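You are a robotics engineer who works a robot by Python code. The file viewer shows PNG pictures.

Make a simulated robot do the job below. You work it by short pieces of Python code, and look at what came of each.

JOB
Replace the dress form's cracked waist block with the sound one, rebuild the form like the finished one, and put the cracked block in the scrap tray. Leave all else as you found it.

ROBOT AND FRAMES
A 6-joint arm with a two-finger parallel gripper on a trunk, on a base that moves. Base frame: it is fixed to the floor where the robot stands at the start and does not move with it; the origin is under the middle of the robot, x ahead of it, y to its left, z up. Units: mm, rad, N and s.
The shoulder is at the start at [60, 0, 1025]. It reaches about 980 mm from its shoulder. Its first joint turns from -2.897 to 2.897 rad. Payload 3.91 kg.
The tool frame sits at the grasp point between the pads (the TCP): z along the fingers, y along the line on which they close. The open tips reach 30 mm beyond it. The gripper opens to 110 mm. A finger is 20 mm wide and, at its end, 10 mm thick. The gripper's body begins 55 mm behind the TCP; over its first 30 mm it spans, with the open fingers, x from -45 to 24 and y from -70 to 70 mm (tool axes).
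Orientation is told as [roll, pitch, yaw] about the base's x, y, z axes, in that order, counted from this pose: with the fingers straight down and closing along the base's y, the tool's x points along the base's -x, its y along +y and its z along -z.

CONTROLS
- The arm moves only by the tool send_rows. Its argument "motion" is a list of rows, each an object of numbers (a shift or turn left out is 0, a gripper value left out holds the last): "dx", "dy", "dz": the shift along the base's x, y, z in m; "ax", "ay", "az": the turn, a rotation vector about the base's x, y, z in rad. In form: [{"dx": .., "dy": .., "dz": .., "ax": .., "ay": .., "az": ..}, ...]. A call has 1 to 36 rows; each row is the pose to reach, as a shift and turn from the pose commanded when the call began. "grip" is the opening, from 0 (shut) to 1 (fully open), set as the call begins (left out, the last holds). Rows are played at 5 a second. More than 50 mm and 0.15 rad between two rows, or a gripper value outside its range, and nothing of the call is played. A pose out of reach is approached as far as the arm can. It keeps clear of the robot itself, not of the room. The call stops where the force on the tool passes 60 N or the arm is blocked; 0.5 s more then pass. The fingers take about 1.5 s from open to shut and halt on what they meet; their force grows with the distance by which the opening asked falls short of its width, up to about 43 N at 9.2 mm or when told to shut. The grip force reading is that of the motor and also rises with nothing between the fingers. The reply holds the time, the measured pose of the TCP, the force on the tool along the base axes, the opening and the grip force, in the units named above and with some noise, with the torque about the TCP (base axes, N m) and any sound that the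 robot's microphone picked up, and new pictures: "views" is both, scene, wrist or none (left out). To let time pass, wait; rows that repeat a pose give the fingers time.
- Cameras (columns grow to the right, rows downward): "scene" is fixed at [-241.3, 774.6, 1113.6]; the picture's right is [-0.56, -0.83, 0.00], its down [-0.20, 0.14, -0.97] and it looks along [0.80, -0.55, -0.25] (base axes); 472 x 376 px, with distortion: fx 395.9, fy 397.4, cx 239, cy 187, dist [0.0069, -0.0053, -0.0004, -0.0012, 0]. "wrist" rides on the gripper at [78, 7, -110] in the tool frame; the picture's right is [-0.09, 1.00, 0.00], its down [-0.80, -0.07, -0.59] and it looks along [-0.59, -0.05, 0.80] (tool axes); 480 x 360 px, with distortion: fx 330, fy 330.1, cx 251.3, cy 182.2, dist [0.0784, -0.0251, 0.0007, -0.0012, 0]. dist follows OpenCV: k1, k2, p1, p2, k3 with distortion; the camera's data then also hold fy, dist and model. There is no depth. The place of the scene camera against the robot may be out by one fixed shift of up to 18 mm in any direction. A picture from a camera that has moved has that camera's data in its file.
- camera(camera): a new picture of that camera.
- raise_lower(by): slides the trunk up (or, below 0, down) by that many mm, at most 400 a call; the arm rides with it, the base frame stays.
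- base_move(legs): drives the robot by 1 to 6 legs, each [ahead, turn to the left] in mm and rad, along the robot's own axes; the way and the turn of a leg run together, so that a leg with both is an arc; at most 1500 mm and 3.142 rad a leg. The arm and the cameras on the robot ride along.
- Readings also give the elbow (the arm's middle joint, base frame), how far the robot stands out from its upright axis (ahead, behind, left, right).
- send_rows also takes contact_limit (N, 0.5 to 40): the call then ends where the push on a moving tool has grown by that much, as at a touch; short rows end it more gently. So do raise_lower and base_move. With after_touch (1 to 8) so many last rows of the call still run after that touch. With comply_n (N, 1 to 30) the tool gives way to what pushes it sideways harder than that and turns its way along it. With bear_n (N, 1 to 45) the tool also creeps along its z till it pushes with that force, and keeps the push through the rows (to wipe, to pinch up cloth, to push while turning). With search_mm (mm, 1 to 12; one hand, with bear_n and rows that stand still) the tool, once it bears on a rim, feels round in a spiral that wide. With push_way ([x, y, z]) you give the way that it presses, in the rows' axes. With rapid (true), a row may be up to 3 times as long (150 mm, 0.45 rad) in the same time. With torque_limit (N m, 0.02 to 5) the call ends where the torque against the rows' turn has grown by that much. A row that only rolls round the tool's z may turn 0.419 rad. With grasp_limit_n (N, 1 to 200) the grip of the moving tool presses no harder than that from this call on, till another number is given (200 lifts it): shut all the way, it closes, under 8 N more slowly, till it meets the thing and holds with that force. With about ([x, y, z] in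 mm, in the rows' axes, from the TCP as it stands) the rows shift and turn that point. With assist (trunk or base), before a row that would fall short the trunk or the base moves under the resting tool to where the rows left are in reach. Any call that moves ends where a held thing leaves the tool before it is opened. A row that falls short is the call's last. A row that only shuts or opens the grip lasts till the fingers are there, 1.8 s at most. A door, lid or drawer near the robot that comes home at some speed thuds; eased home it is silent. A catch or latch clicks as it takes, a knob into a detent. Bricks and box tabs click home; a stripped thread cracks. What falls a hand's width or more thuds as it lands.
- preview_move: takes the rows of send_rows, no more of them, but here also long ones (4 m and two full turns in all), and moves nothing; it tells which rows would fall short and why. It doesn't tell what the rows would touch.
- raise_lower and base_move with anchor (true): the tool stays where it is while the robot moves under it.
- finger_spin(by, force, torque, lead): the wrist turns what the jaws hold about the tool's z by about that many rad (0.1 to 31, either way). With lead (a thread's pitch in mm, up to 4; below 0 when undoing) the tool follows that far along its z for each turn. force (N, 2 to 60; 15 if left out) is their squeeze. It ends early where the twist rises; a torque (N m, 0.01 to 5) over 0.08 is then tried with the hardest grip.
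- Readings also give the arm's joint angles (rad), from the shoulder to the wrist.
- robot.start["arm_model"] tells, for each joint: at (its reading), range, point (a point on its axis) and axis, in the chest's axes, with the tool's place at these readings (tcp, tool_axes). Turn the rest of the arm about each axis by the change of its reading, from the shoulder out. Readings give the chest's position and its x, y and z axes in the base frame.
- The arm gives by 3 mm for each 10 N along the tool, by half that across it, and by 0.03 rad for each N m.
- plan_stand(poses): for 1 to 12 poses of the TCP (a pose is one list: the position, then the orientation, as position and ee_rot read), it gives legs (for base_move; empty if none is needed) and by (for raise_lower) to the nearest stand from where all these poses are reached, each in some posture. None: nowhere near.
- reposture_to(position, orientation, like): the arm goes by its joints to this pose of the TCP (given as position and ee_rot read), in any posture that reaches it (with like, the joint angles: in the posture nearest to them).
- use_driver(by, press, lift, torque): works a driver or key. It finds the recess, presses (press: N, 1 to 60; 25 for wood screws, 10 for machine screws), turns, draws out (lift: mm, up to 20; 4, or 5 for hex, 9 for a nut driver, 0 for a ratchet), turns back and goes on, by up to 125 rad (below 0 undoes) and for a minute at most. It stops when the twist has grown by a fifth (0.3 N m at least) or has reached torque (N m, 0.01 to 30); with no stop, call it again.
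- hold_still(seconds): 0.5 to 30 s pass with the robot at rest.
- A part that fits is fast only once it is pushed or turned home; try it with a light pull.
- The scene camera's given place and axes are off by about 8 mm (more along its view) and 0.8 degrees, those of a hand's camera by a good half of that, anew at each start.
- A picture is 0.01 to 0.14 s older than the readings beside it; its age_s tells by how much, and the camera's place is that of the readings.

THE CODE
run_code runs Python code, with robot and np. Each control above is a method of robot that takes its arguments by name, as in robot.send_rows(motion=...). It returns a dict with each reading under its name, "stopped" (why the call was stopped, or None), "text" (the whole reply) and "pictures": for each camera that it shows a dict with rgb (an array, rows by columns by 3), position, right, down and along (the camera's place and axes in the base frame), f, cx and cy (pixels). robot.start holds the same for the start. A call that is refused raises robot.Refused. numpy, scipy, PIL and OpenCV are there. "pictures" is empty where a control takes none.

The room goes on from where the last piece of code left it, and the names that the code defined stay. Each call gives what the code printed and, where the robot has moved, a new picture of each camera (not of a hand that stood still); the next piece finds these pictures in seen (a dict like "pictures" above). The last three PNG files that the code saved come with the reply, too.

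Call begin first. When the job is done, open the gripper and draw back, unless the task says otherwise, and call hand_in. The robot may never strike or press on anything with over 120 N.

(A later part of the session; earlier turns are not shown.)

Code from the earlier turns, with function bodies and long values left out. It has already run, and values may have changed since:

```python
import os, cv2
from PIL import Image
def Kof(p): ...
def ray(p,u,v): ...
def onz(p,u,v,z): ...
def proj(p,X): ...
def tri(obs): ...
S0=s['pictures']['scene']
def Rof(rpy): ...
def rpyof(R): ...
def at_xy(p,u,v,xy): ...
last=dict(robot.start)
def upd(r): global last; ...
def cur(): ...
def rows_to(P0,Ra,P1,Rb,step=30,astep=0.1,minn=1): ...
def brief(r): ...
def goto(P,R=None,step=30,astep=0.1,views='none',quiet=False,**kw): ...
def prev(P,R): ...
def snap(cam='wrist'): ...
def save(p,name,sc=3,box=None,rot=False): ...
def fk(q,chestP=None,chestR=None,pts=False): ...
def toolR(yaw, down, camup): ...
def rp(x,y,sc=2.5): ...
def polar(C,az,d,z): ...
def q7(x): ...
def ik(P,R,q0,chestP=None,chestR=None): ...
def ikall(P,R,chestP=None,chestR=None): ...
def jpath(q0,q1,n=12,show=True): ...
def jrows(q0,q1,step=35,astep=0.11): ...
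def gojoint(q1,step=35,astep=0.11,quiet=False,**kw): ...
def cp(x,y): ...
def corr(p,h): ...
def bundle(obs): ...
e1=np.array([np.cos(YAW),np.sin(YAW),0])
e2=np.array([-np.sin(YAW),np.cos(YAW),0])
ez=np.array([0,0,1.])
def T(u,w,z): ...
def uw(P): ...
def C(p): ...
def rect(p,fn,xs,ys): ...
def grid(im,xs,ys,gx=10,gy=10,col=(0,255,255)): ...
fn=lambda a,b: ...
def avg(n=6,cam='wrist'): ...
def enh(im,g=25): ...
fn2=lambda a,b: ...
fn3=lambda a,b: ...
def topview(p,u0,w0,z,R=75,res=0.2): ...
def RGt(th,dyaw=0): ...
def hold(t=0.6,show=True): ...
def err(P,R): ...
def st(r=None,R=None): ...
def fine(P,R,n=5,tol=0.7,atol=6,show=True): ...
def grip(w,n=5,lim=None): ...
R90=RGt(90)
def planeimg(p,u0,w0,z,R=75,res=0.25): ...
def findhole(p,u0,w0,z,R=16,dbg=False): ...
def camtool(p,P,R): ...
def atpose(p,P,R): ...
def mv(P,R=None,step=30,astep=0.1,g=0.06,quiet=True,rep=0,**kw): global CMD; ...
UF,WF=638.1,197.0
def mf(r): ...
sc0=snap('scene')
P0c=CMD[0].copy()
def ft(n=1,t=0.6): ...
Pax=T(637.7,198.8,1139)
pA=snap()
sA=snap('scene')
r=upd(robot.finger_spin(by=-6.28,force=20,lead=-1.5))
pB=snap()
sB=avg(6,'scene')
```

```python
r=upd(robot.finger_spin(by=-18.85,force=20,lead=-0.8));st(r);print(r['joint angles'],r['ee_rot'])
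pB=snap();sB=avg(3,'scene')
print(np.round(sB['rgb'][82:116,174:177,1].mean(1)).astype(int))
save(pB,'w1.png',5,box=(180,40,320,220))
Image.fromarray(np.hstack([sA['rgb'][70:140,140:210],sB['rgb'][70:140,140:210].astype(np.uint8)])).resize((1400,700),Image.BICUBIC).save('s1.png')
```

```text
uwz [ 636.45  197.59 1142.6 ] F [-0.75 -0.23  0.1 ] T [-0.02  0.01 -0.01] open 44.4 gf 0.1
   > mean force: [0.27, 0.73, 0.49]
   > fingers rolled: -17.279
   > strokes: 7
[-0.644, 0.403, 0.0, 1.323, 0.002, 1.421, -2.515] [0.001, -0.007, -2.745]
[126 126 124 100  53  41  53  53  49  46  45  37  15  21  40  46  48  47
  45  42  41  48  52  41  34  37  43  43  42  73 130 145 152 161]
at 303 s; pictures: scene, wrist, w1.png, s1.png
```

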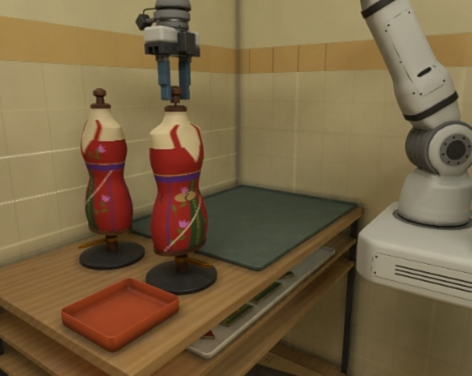

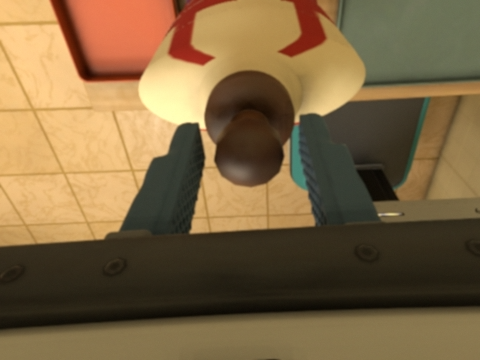

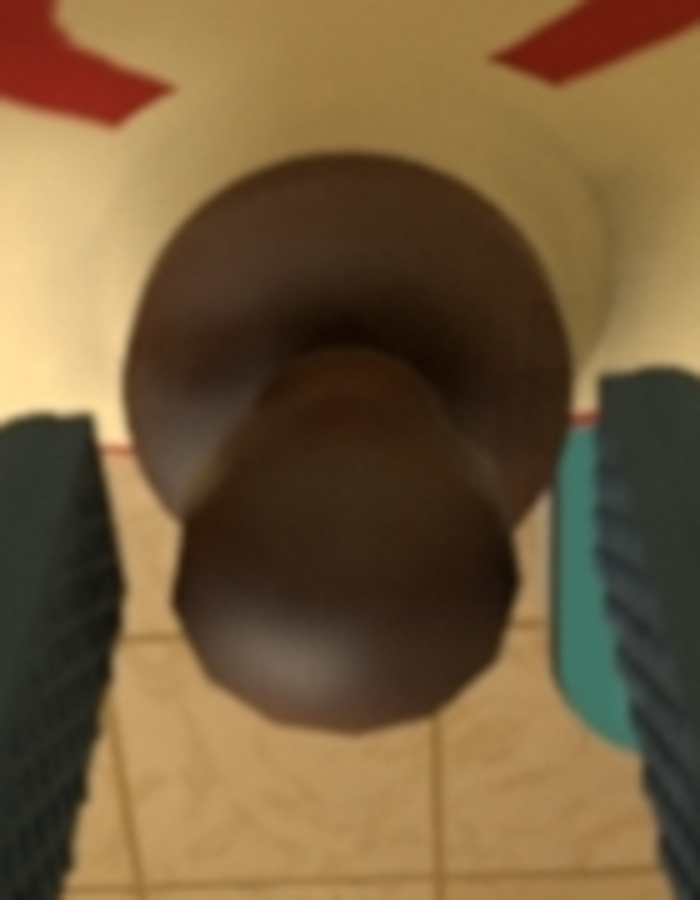

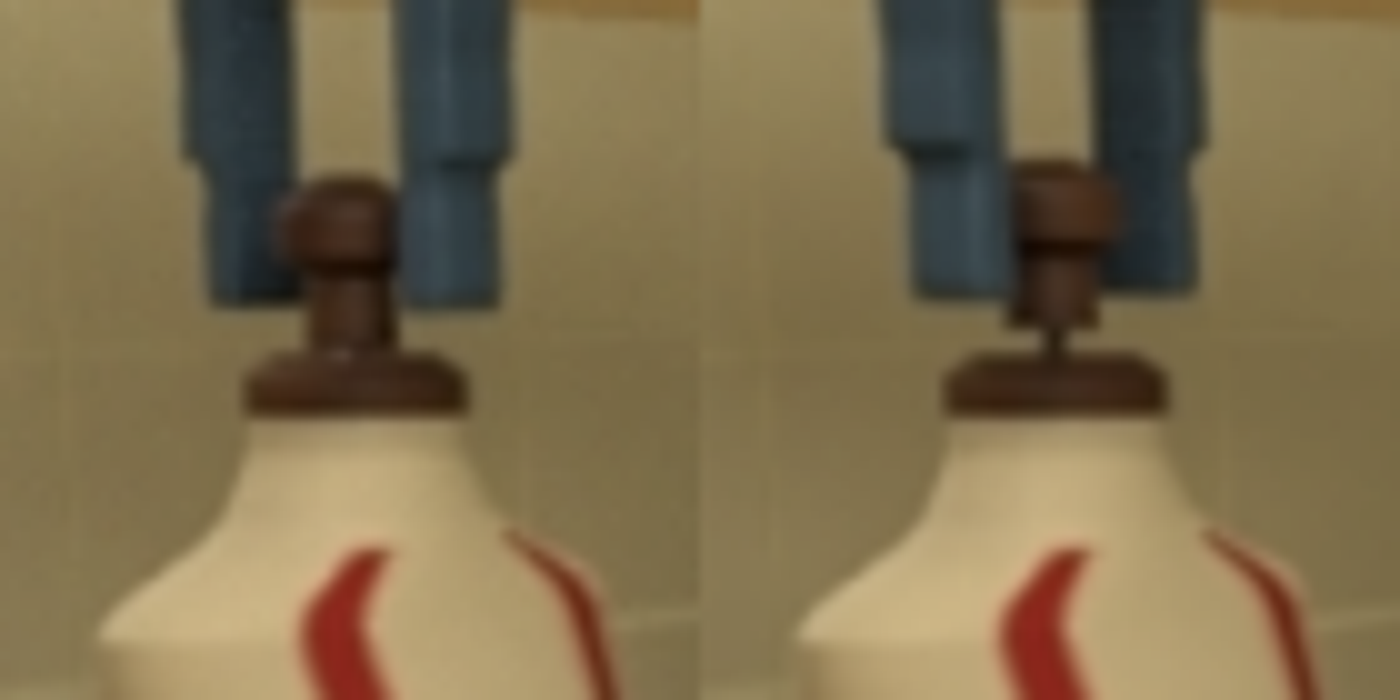

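```python
r=upd(robot.finger_spin(by=-18.85,force=20,lead=-1.0));st(r);print(r['joint angles'],r['ee_rot'])
pB=snap();sB=avg(3,'scene')
print(np.round(sB['rgb'][78:116,174:177,1].mean(1)).astype(int))
save(pB,'w1.png',5,box=(180,40,320,220))
Image.fromarray(np.hstack([sA['rgb'][70:140,140:210],sB['rgb'][70:140,140:210].astype(np.uint8)])).resize((1400,700),Image.BICUBIC).save('s1.png')
```

```text
uwz [ 639.79  197.28 1146.4 ] F [-0.09  0.04  0.  ] T [-0.02 -0.01  0.  ] open 28.7 gf 20.8
   > fingers rolled: -3.142
   > strokes: 2
   > stopped: it has come off its thread and is still held
[-0.642, 0.41, 0.0, 1.3, 0.005, 1.442, -2.517] [0.001, -0.01, -2.746]
[ 77  77  79  79  74  53  41  45  55  51  45  43  37  22  15  34  44  48
  50  51  53  53  52  54  61  62  60  52  44  41  43  42  42  75 132 147
 153 162]
at 319 s; pictures: scene, wrist, w1.png, s1.png
```

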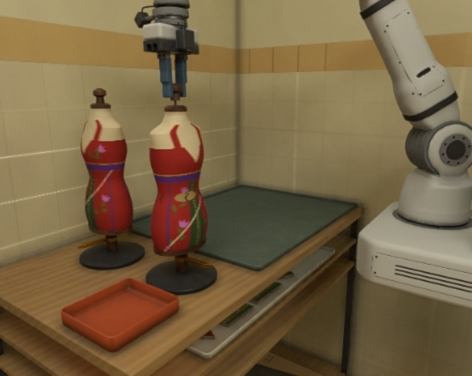

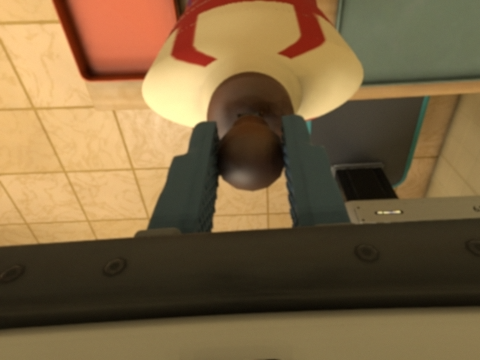

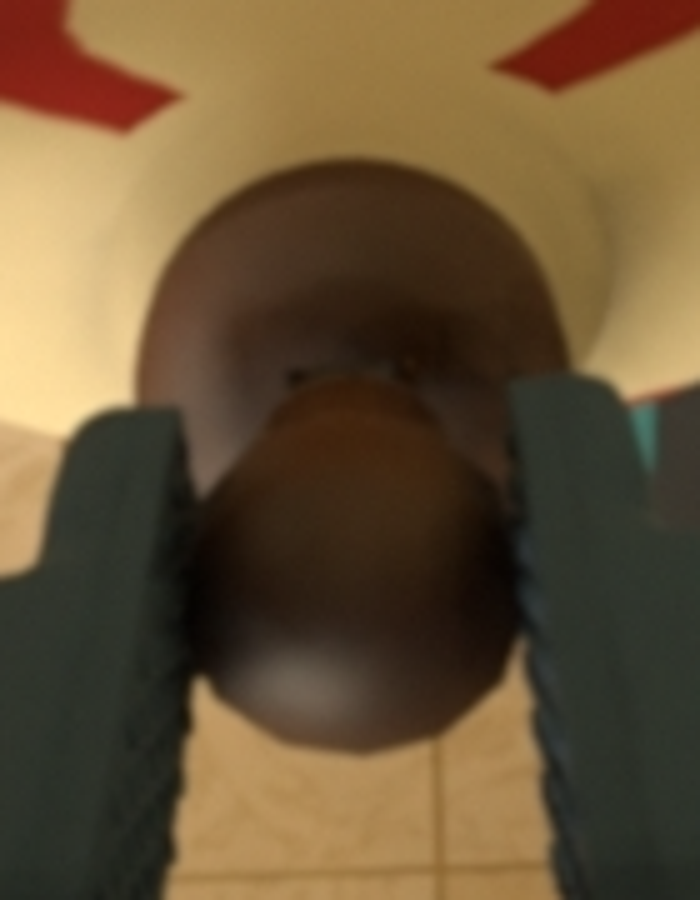

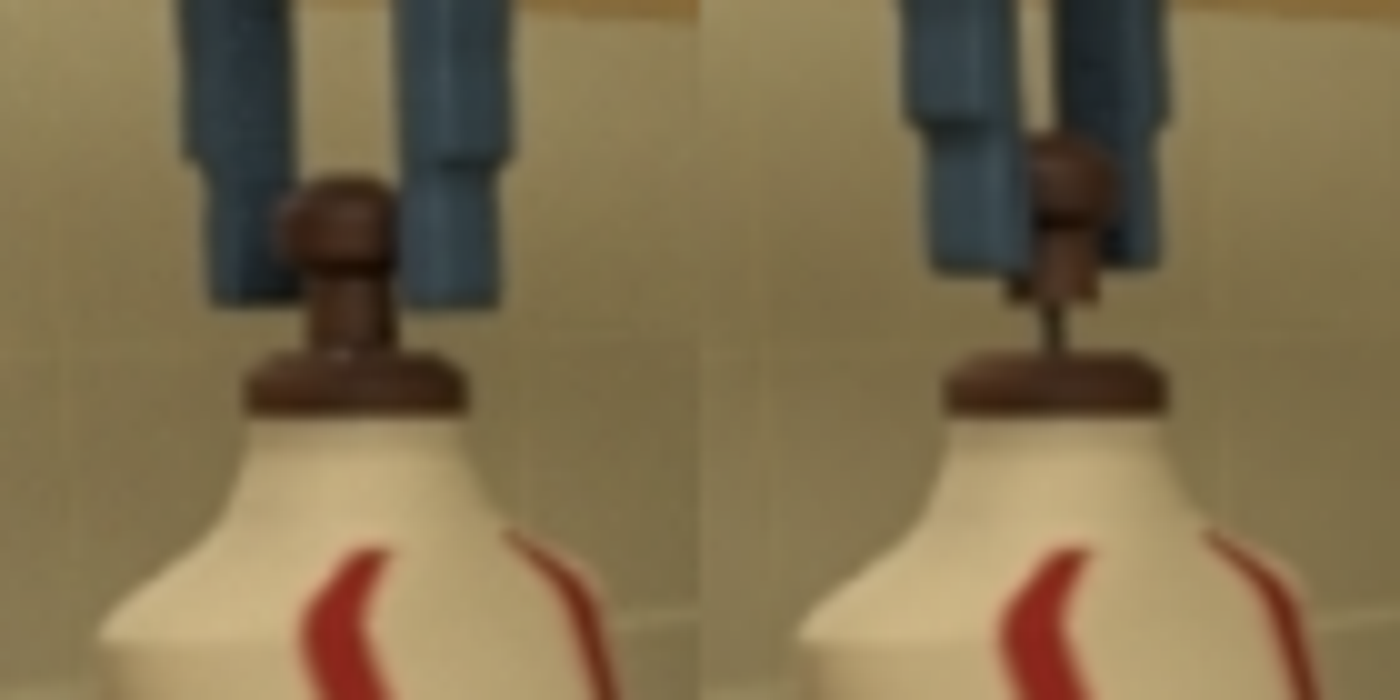

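```python
CMD=list(cur());KN_off=(cur(),pB)
CMD[0]=T(638.3,197.6,1146)
Pk=CMD[0].copy();Rk=CMD[1].copy()
mv(Pk+30*ez,Rk,step=2,contact_limit=4,g=0,quiet=False)
pB=snap();sB=avg(3,'scene')
save(pB,'w1.png',5,box=(180,20,320,220))
save(dict(rgb=sB['rgb'].astype(np.uint8)),'s1.png',12,box=(140,50,210,130))
```

```text
uwz [ 638.11  197.66 1178.5 ] F [-0.76 -0.01 -0.2 ] T [-0.05  0.02 -0.04] open 28.6 gf 26.1 rerr [0. 0. 0.]
at 323 s; pictures: scene, wrist, w1.png, s1.png
```

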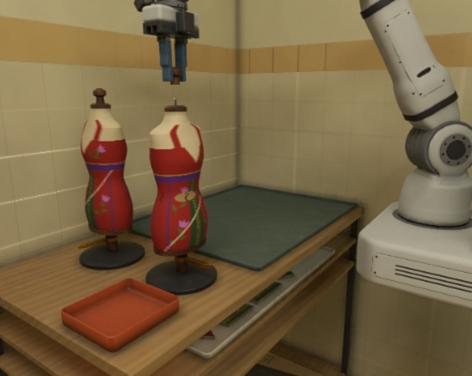

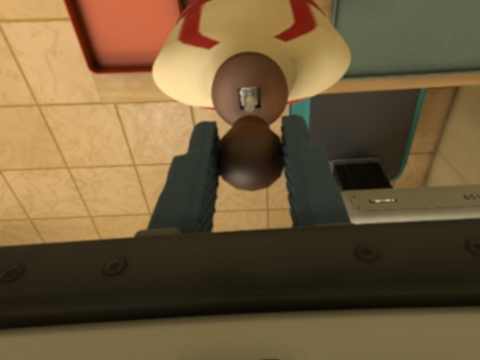

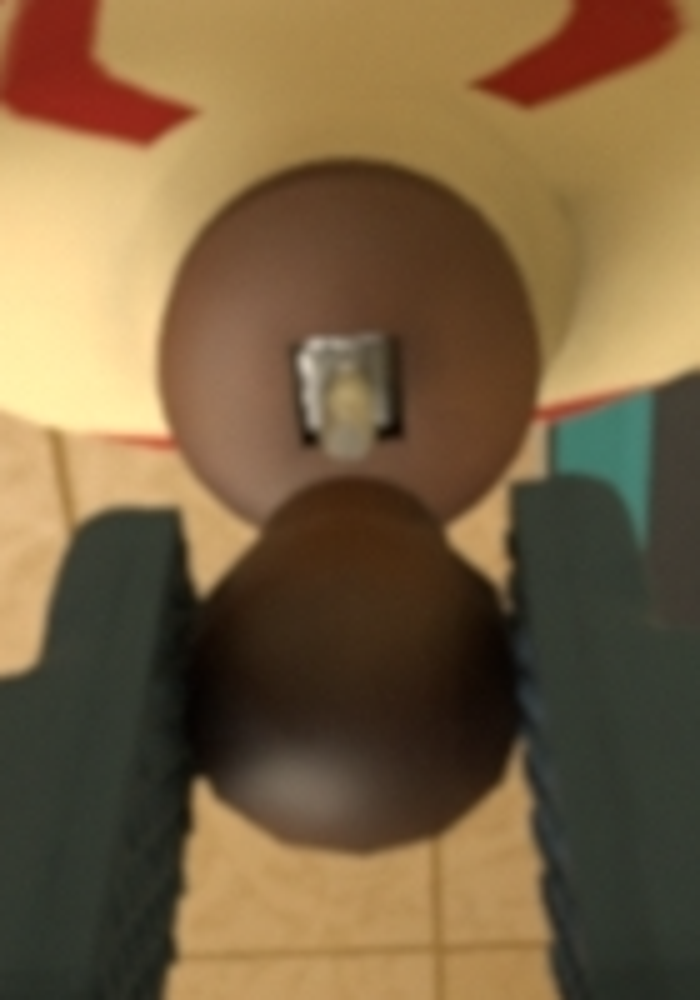

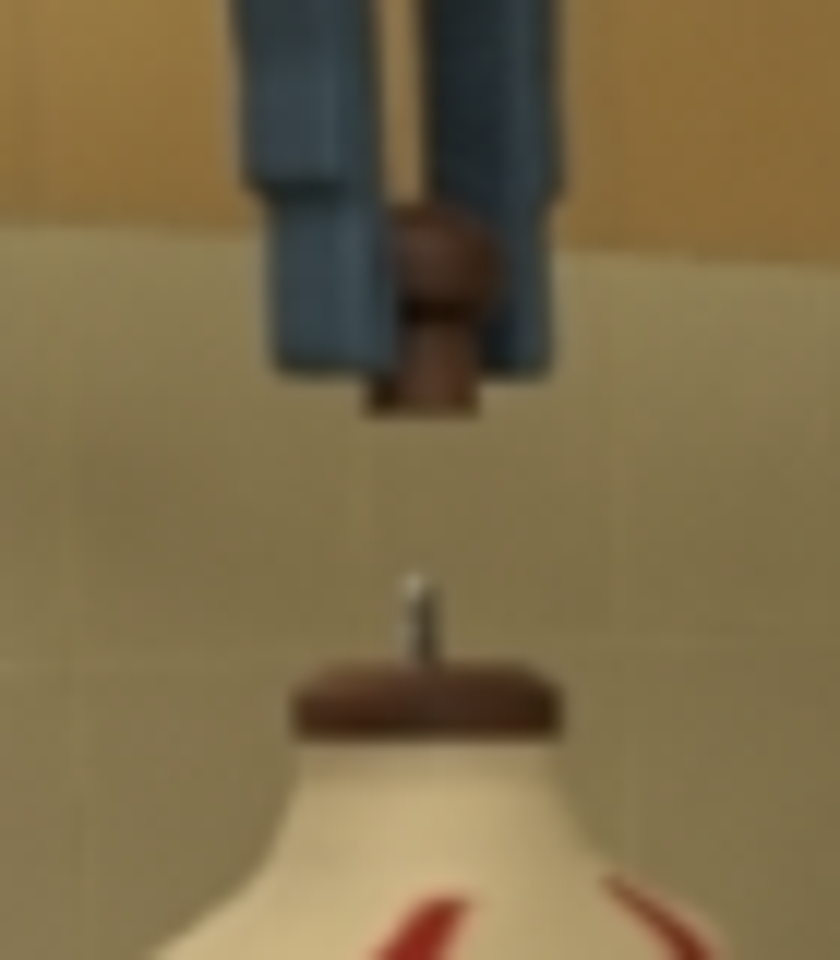

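```python
rodv=[]
for a in (270,180,90,0):
    mv(T(638.3,197.6,1180),RGt(90,a),astep=0.13,rep=1,g=0.15)
    rodv.append(snap());print(uw(last['position']),np.round(err(np.zeros(3),RGt(90,a))[1]))
Image.fromarray(np.hstack([topview(C(p),UF,WF,1102,25,1/7) for p in rodv])).save('r.png')
```

```text
[ 637.89  198.95 1181.5 ] [ 4.  4. -3.]
[ 638.68  198.51 1181.9 ] [-2. -1. -4.]
[ 638.3   198.12 1181.4 ] [-3. -3.  2.]
[ 639.51  198.16 1180.  ] [-4. -1.  1.]
at 332 s; pictures: scene, wrist, r.png
```

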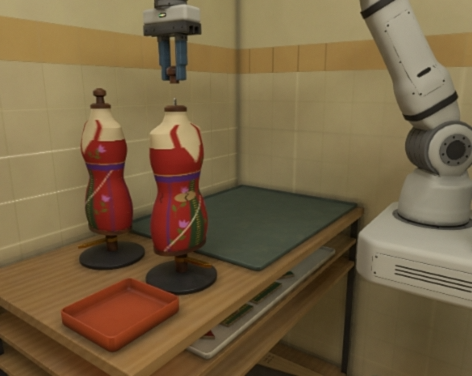

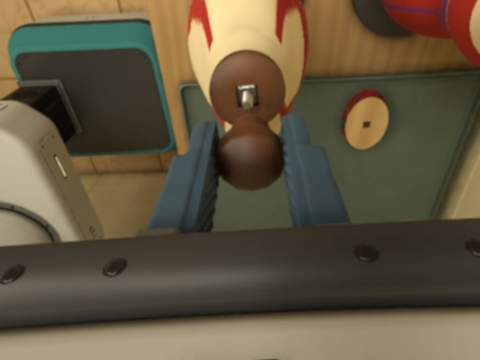

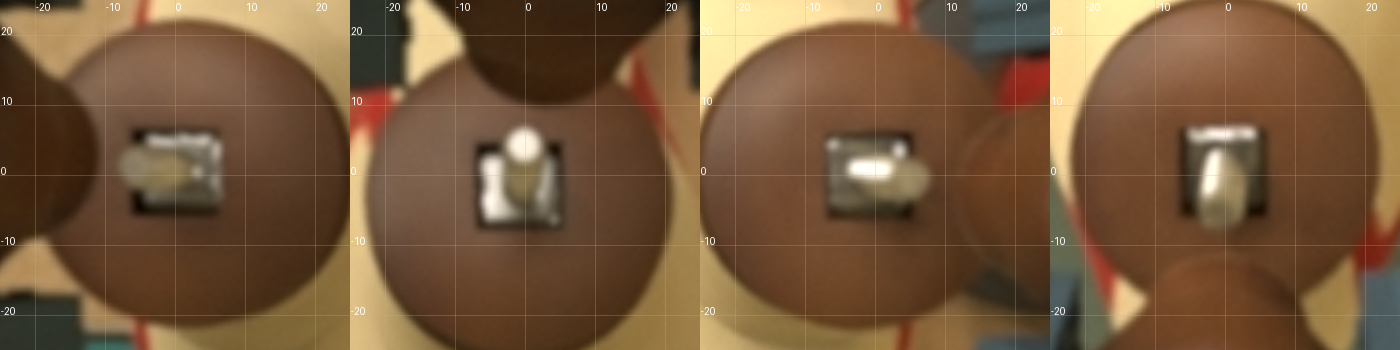

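```python
UF,WF=637.7,196.9
PL={'knob':(570,-480),'collar':(570,-400),'sound':(830.6,-15.3)}
mv(T(620,-100,1180),R90)
mv(T(*PL['knob'],790),R90)
mv(T(*PL['knob'],767),R90,step=8,contact_limit=3,quiet=False)
mv(T(*PL['knob'],752),R90,step=0.6,contact_limit=2,quiet=False)
pk=snap();save(pk,'w1.png',5,box=(180,20,320,220))
print(ft())
```

```text
uwz [ 570.55 -478.98  768.3 ] F [-0.78  0.22 -0.8 ] T [-0.02 -0.    0.  ] open 28.6 gf 25.5 rerr [ 3. -2.  5.]
uwz [ 569.9  -480.55  761.  ] F [ 0.88  0.28 -0.6 ] T [ 0.02 -0.01 -0.01] open 28.6 gf 25.5 rerr [ 3. -2.  5.]
   > stopped in row 15: the force on the tool changed by as much as was asked; the commanded pose now lies on the row's line, as far along as the tool got
(array([0.29, 0.14, 0.47]), array([-0.01,  0.  , -0.01]))
at 344 s; pictures: scene, wrist, w1.png
```

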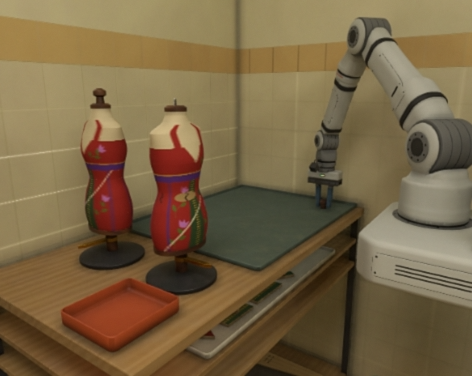

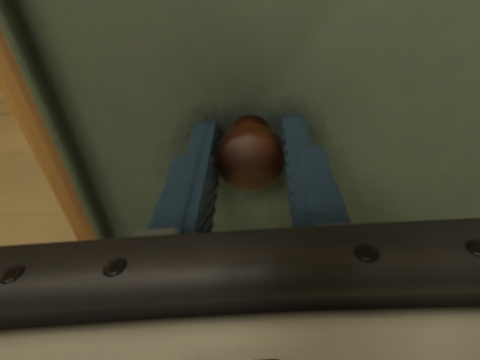

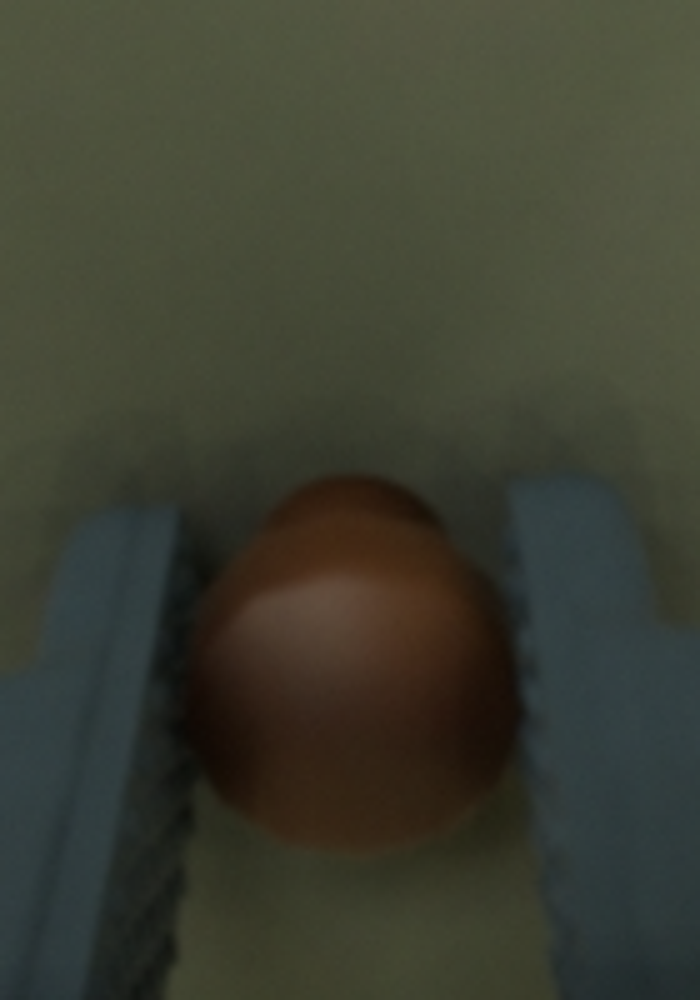

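```python
REC={'knob':dict(rel=[CMD[0].copy(),R90])}
grip(36,4);grip(60,4)
mv(T(*PL['knob'],830),R90,step=15)
pk=snap();save(pk,'w1.png',4,box=(110,0,390,240))
mv(T(620,-100,1180),R90)
mv(T(UF,WF,1160),R90)
mv(T(UF,WF,1122.5),R90,step=6,contact_limit=4,quiet=False)
grip(0,8,20)
pc=snap();save(pc,'w2.png',4,box=(110,0,390,240))
save(snap('scene'),'s1.png',12,box=(140,60,210,140))
```

```text
uwz [ 569.99 -480.59  760.8 ] F [-0.11  0.26 -0.2 ] T [ 0.    0.01 -0.04] open 36.3 gf 0.0
   > mean force: [0.06, -0.05, 0.02]
uwz [ 570.08 -480.63  760.6 ] F [-0.55 -0.53 -0.2 ] T [0.01 0.03 0.04] open 60.3 gf 0.1
   > mean force: [0.32, 0.01, -0.09]
uwz [ 638.28  195.75 1122.3 ] F [ 0.38 -0.92  0.3 ] T [-0.01  0.03  0.04] open 60.3 gf 0.1 rerr [ 1. -1.  3.]
uwz [ 638.17  196.01 1122.2 ] F [-0.1  0.8 -0.2] T [-0.01  0.05  0.01] open 44.6 gf 20.8
   > mean force: [-0.26, -0.04, 0.4]
at 359 s; pictures: scene, wrist, w1.png, w2.png, s1.png
```

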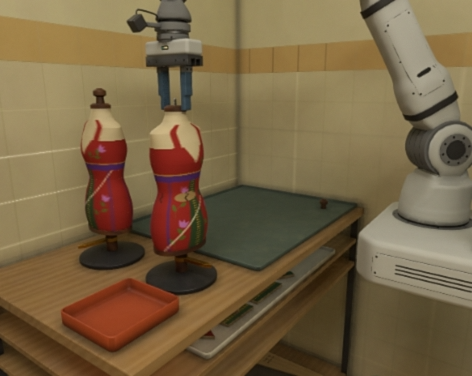

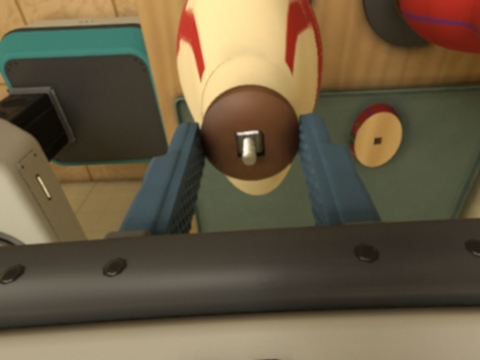

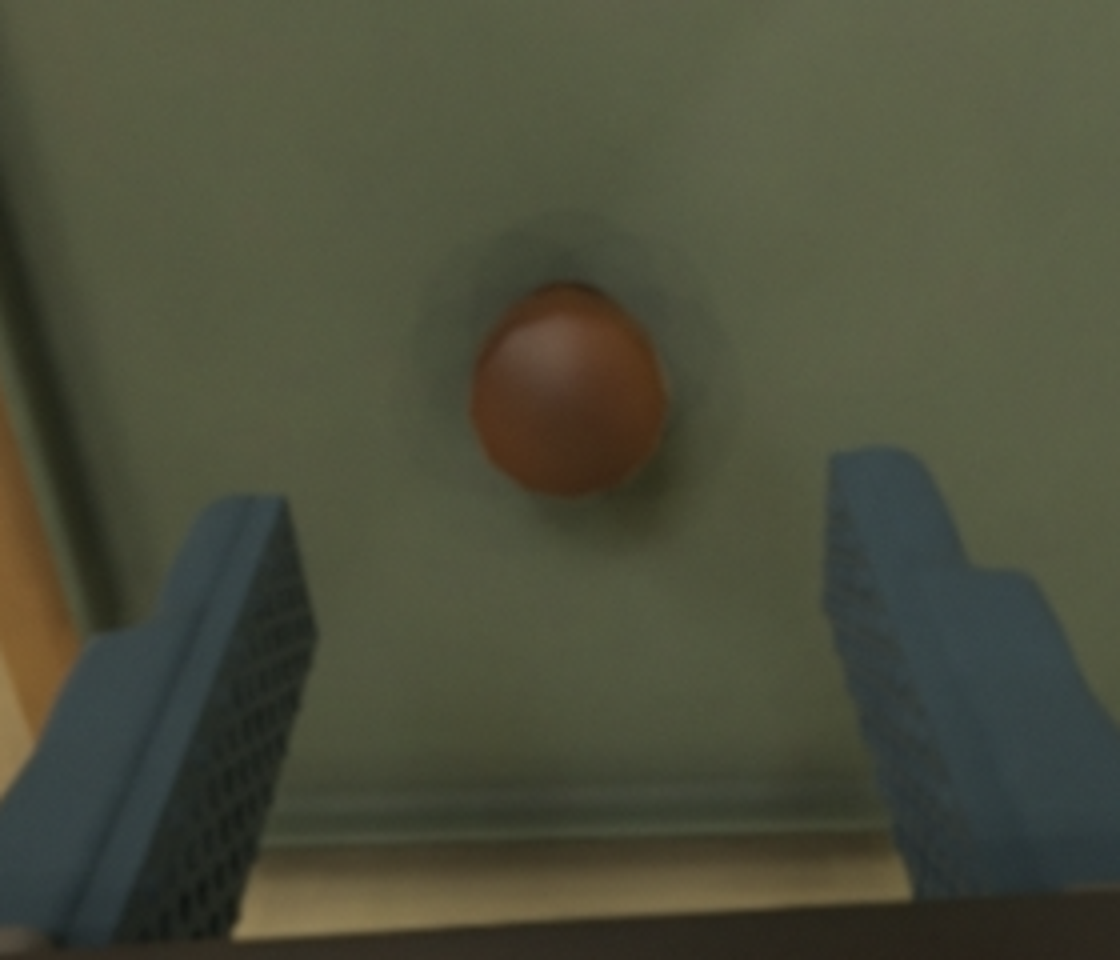

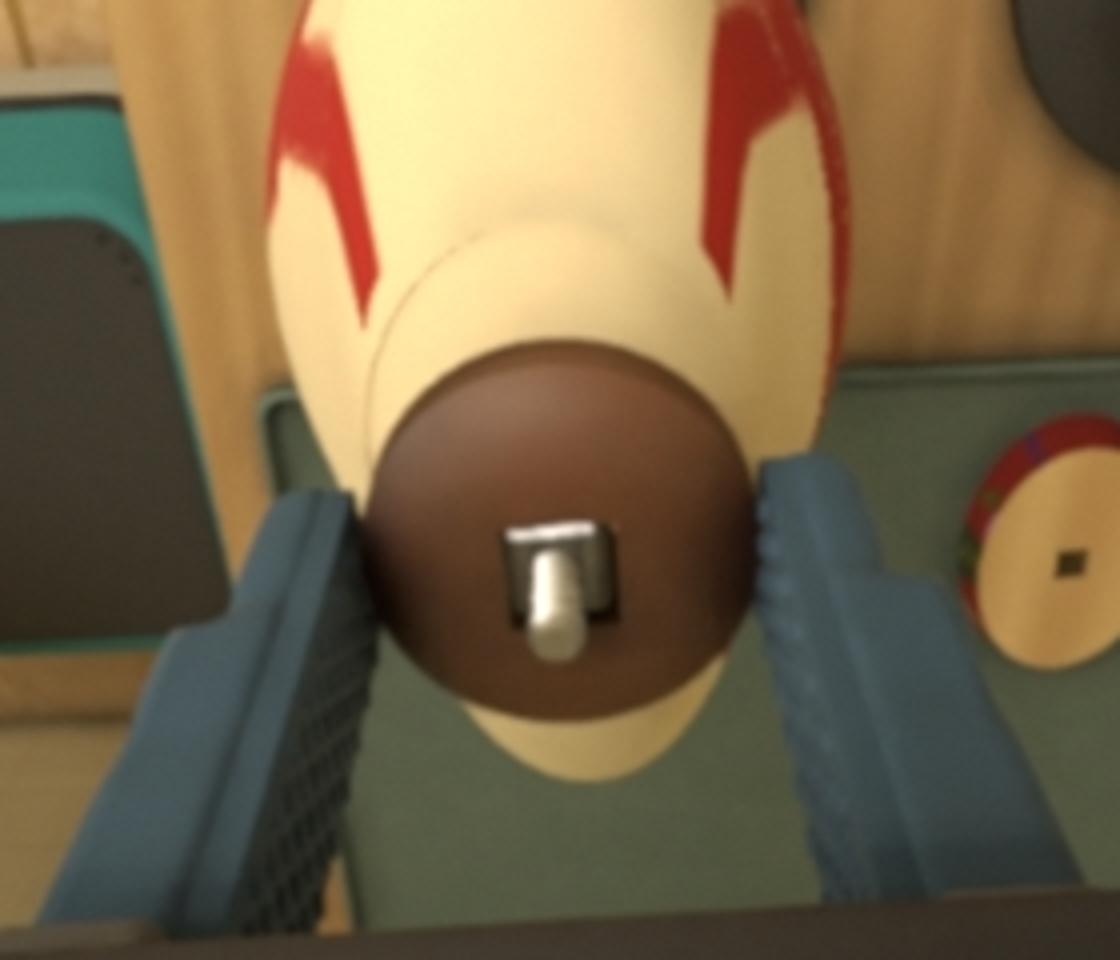

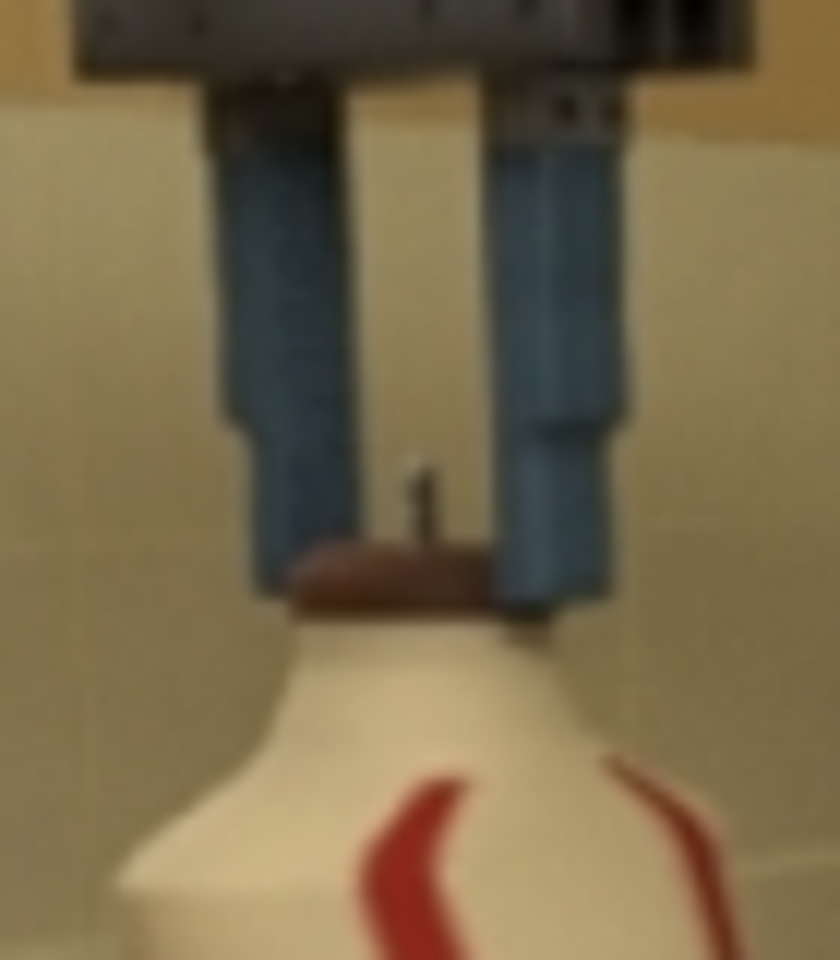

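```python
REC['collar']=dict(grip=[CMD[0].copy(),R90],img=pc)
mv(T(UF,WF,1134.5),R90,step=1.5,contact_limit=4,quiet=False,g=0)
pc=snap();save(pc,'w2.png',4,box=(110,0,390,240))
save(snap('scene'),'s1.png',12,box=(140,60,210,140))
```

```text
uwz [ 638.64  195.81 1132.7 ] F [-0.9  0.7 -0.1] T [-0.02 -0.04  0.02] open 44.6 gf 21.0 rerr [-0.  2.  4.]
at 362 s; pictures: scene, wrist, w2.png, s1.png
```

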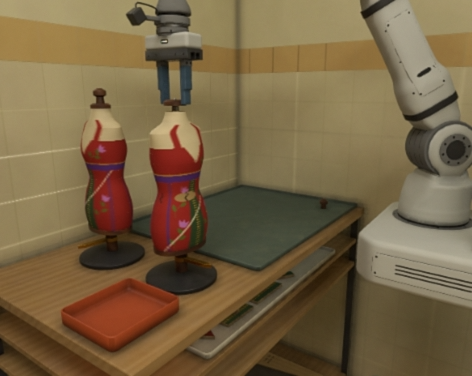

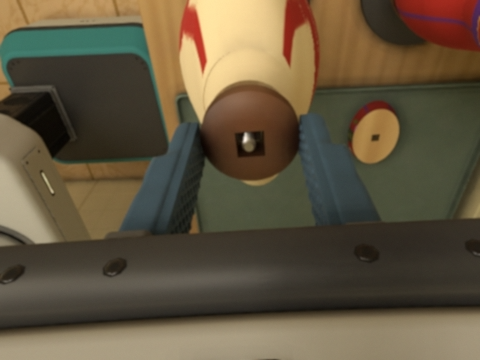

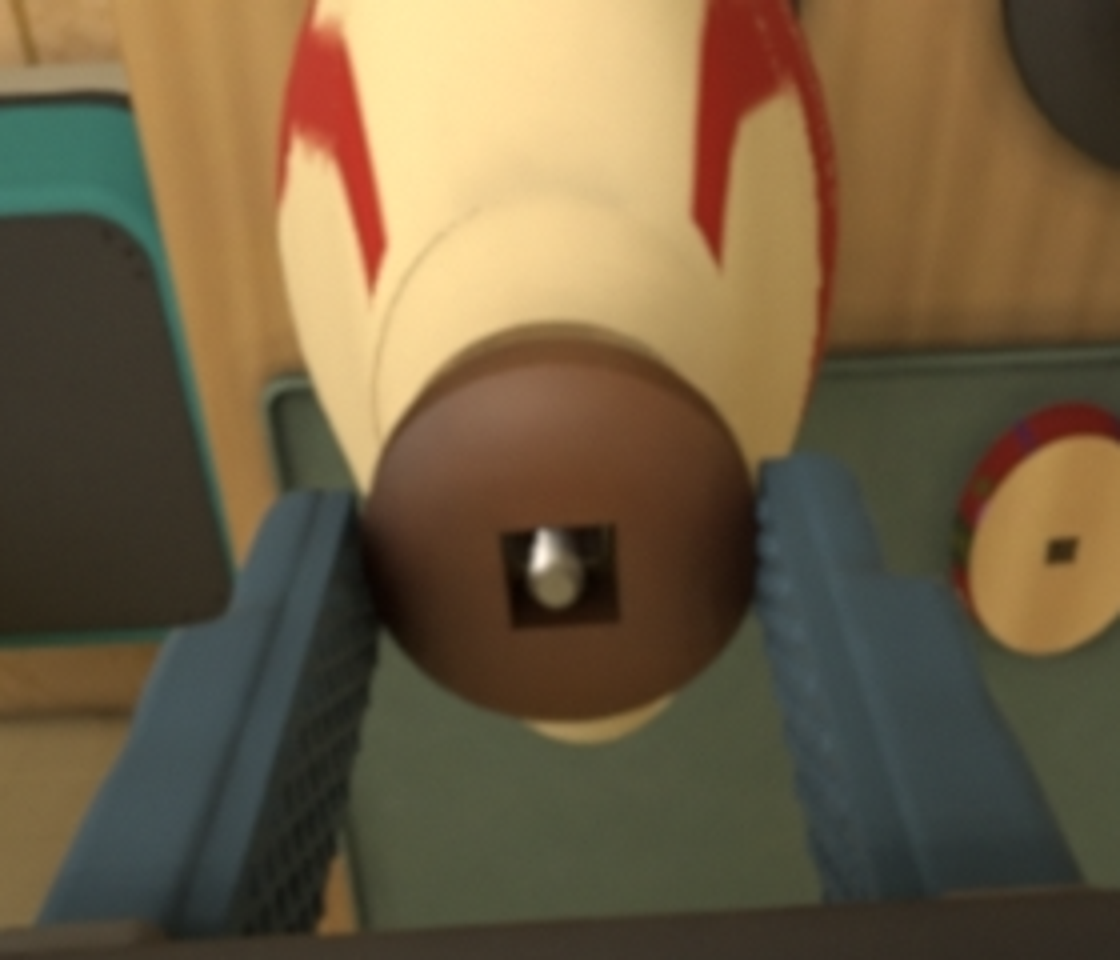

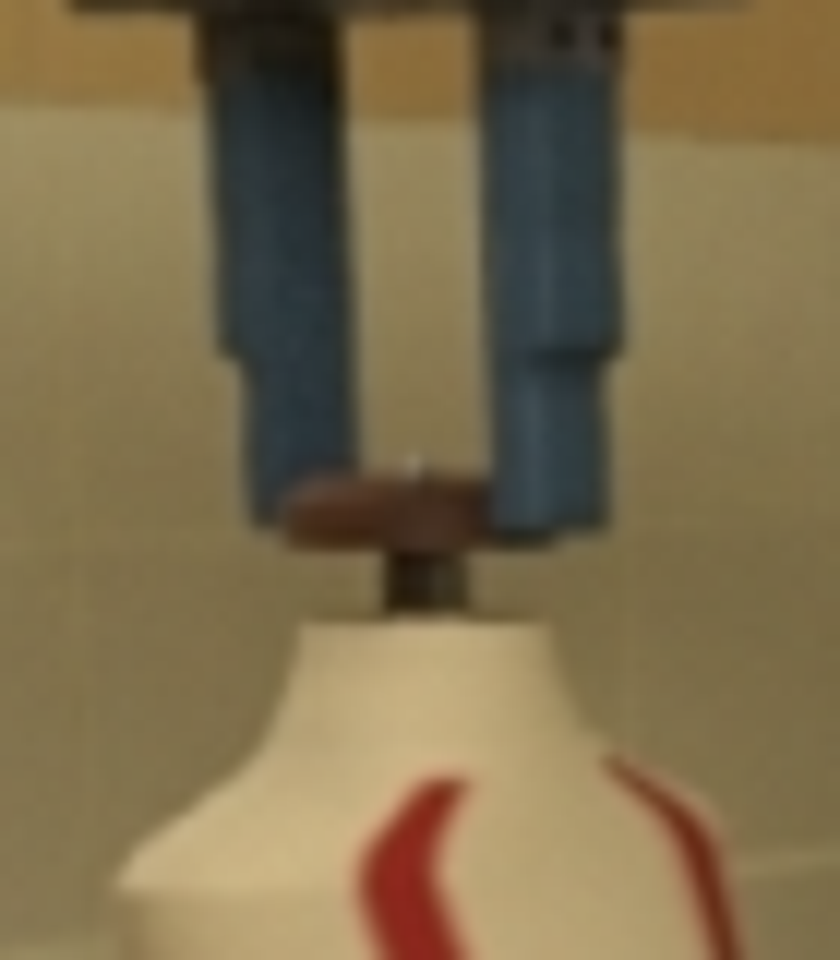

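```python
def inhand(p0,p1,box=(205,60,295,200)):
    a=cv2.cvtColor(np.ascontiguousarray(p0['rgb'][box[1]:box[3],box[0]:box[2]]),cv2.COLOR_RGB2GRAY).astype(np.float32)
    b=cv2.cvtColor(np.ascontiguousarray(p1['rgb'][box[1]:box[3],box[0]:box[2]]),cv2.COLOR_RGB2GRAY).astype(np.float32)
    return cv2.phaseCorrelate(a,b)
def strip(ps,name,box=(130,0,370,240),sc=2):
    Image.fromarray(np.hstack([np.clip(p['rgb'][box[1]:box[3],box[0]:box[2]],0,255).astype(np.uint8) for p in ps])).resize((int((box[2]-box[0])*sc*len(ps)),int((box[3]-box[1])*sc)),Image.BICUBIC).save(name)
def setdown(name,Pxy,zexp,R,openw):
    r=mv(T(*Pxy,zexp+25),R)
    r=mv(T(*Pxy,zexp+5),R,step=6,contact_limit=3)
    if not r['stopped']: r=mv(T(*Pxy,zexp-5),R,step=0.6,contact_limit=2)
    F,_=ft();print('set down z',uw(CMD[0]),'expected',zexp,'F',F,bool(r['stopped']))
    REC[name]['rel']=[CMD[0].copy(),R];REC[name]['img_rel']=snap()
    if not r['stopped']: print('NO TOUCH');return False
    w=last['opening']
    upd(robot.send_rows(motion=[dict(dx=0)]*3,grip=min(1,(w+6)/110)))
    upd(robot.send_rows(motion=[dict(dx=0)]*3,grip=min(1,openw/110)))
    REC[name]['img_open']=snap()
    return True
mv(T(UF,WF,1165),R90,step=4,contact_limit=4,g=0)
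mv(T(620,-100,1165),R90)
if setdown('collar',PL['collar'],757,R90,62):
    mv(T(*PL['collar'],830),R90,step=15)
    strip([REC['collar']['img'],REC['collar']['img_rel'],REC['collar']['img_open']],'w1.png')
```

```text
uwz [ 569.46 -398.42  756.2 ] F [-0.12 -0.28  1.  ] T [-0.02 -0.02  0.02] open 44.6 gf 20.8 rerr [-0. -0.  4.]
   > stopped in row 10: the force on the tool changed by as much as was asked; the commanded pose now lies on the row's line, as far along as the tool got
set down z [ 570.02 -399.97  756.21] expected 757 F [0.11 0.29 0.77] True
at 378 s; pictures: scene, wrist, w1.png
```

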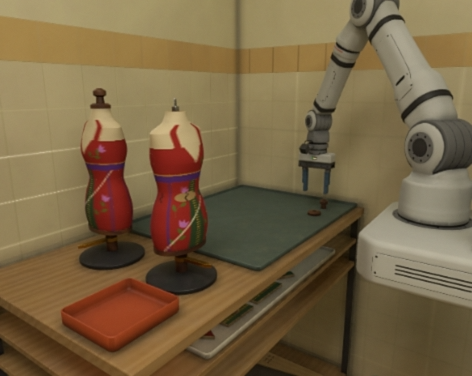

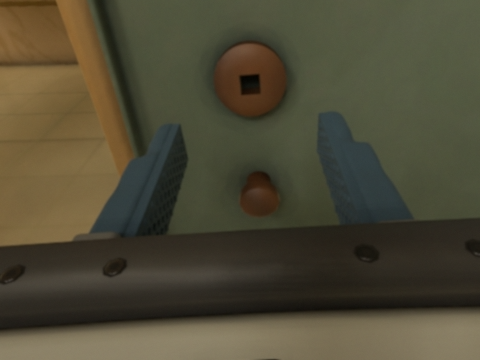

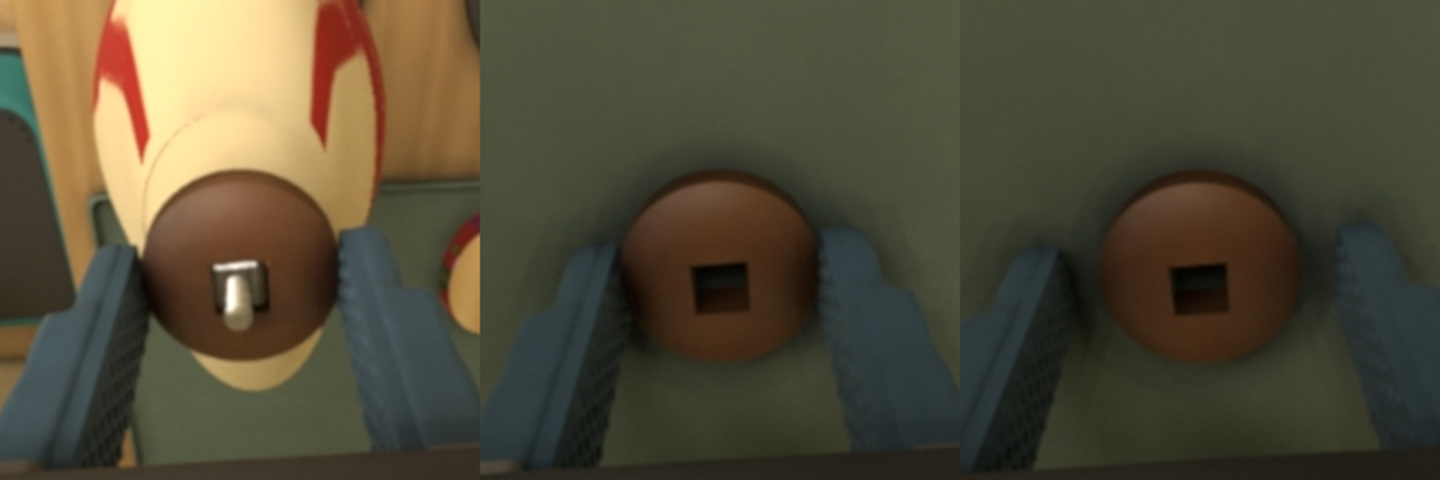

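```python
PL.update({'B1':(680,-480),'B2':(830,-290),'B3':(830,-445)})
UF=637.3
grip(75,2)
mv(T(620,-100,1165),R90)
mv(T(UF,WF,1150),R90,rep=1)
p=snap();Image.fromarray(topview(C(p),UF,WF,1089.5,40,0.1)).save('r.png')
mv(T(UF,WF,1103),R90,step=6,contact_limit=4,quiet=False)
grip(0,8,20)
pc=snap();REC['B1']=dict(grip=[CMD[0].copy(),R90],img=pc,w=last['opening'])
mv(T(UF,WF,1115),R90,step=1.5,contact_limit=4,quiet=False,g=0)
strip([pc,snap()],'w1.png',sc=3)
save(snap('scene'),'s1.png',10,box=(140,70,210,150))
```

```text
uwz [ 570.88 -398.91  829.6 ] F [ 0.05 -0.13  0.1 ] T [-0.03  0.01  0.  ] open 74.4 gf 0.0
   > mean force: [0.02, 0.08, -0.02]
uwz [ 636.95  196.96 1104.6 ] F [-0.35  0.47 -0.3 ] T [ 0.03  0.02 -0.01] open 74.4 gf 0.0 rerr [-0. -0.  4.]
uwz [ 636.81  196.36 1102.6 ] F [-0.13 -0.05  0.9 ] T [ 0.04  0.03 -0.01] open 47.0 gf 16.9
   > mean force: [0.08, -0.02, 0.46]
uwz [ 638.44  197.41 1115.4 ] F [-0.37  0.15  0.9 ] T [-0.01 -0.02 -0.02] open 47.0 gf 16.7 rerr [-0.  2.  4.]
at 392 s; pictures: scene, wrist, r.png, w1.png, s1.png
```

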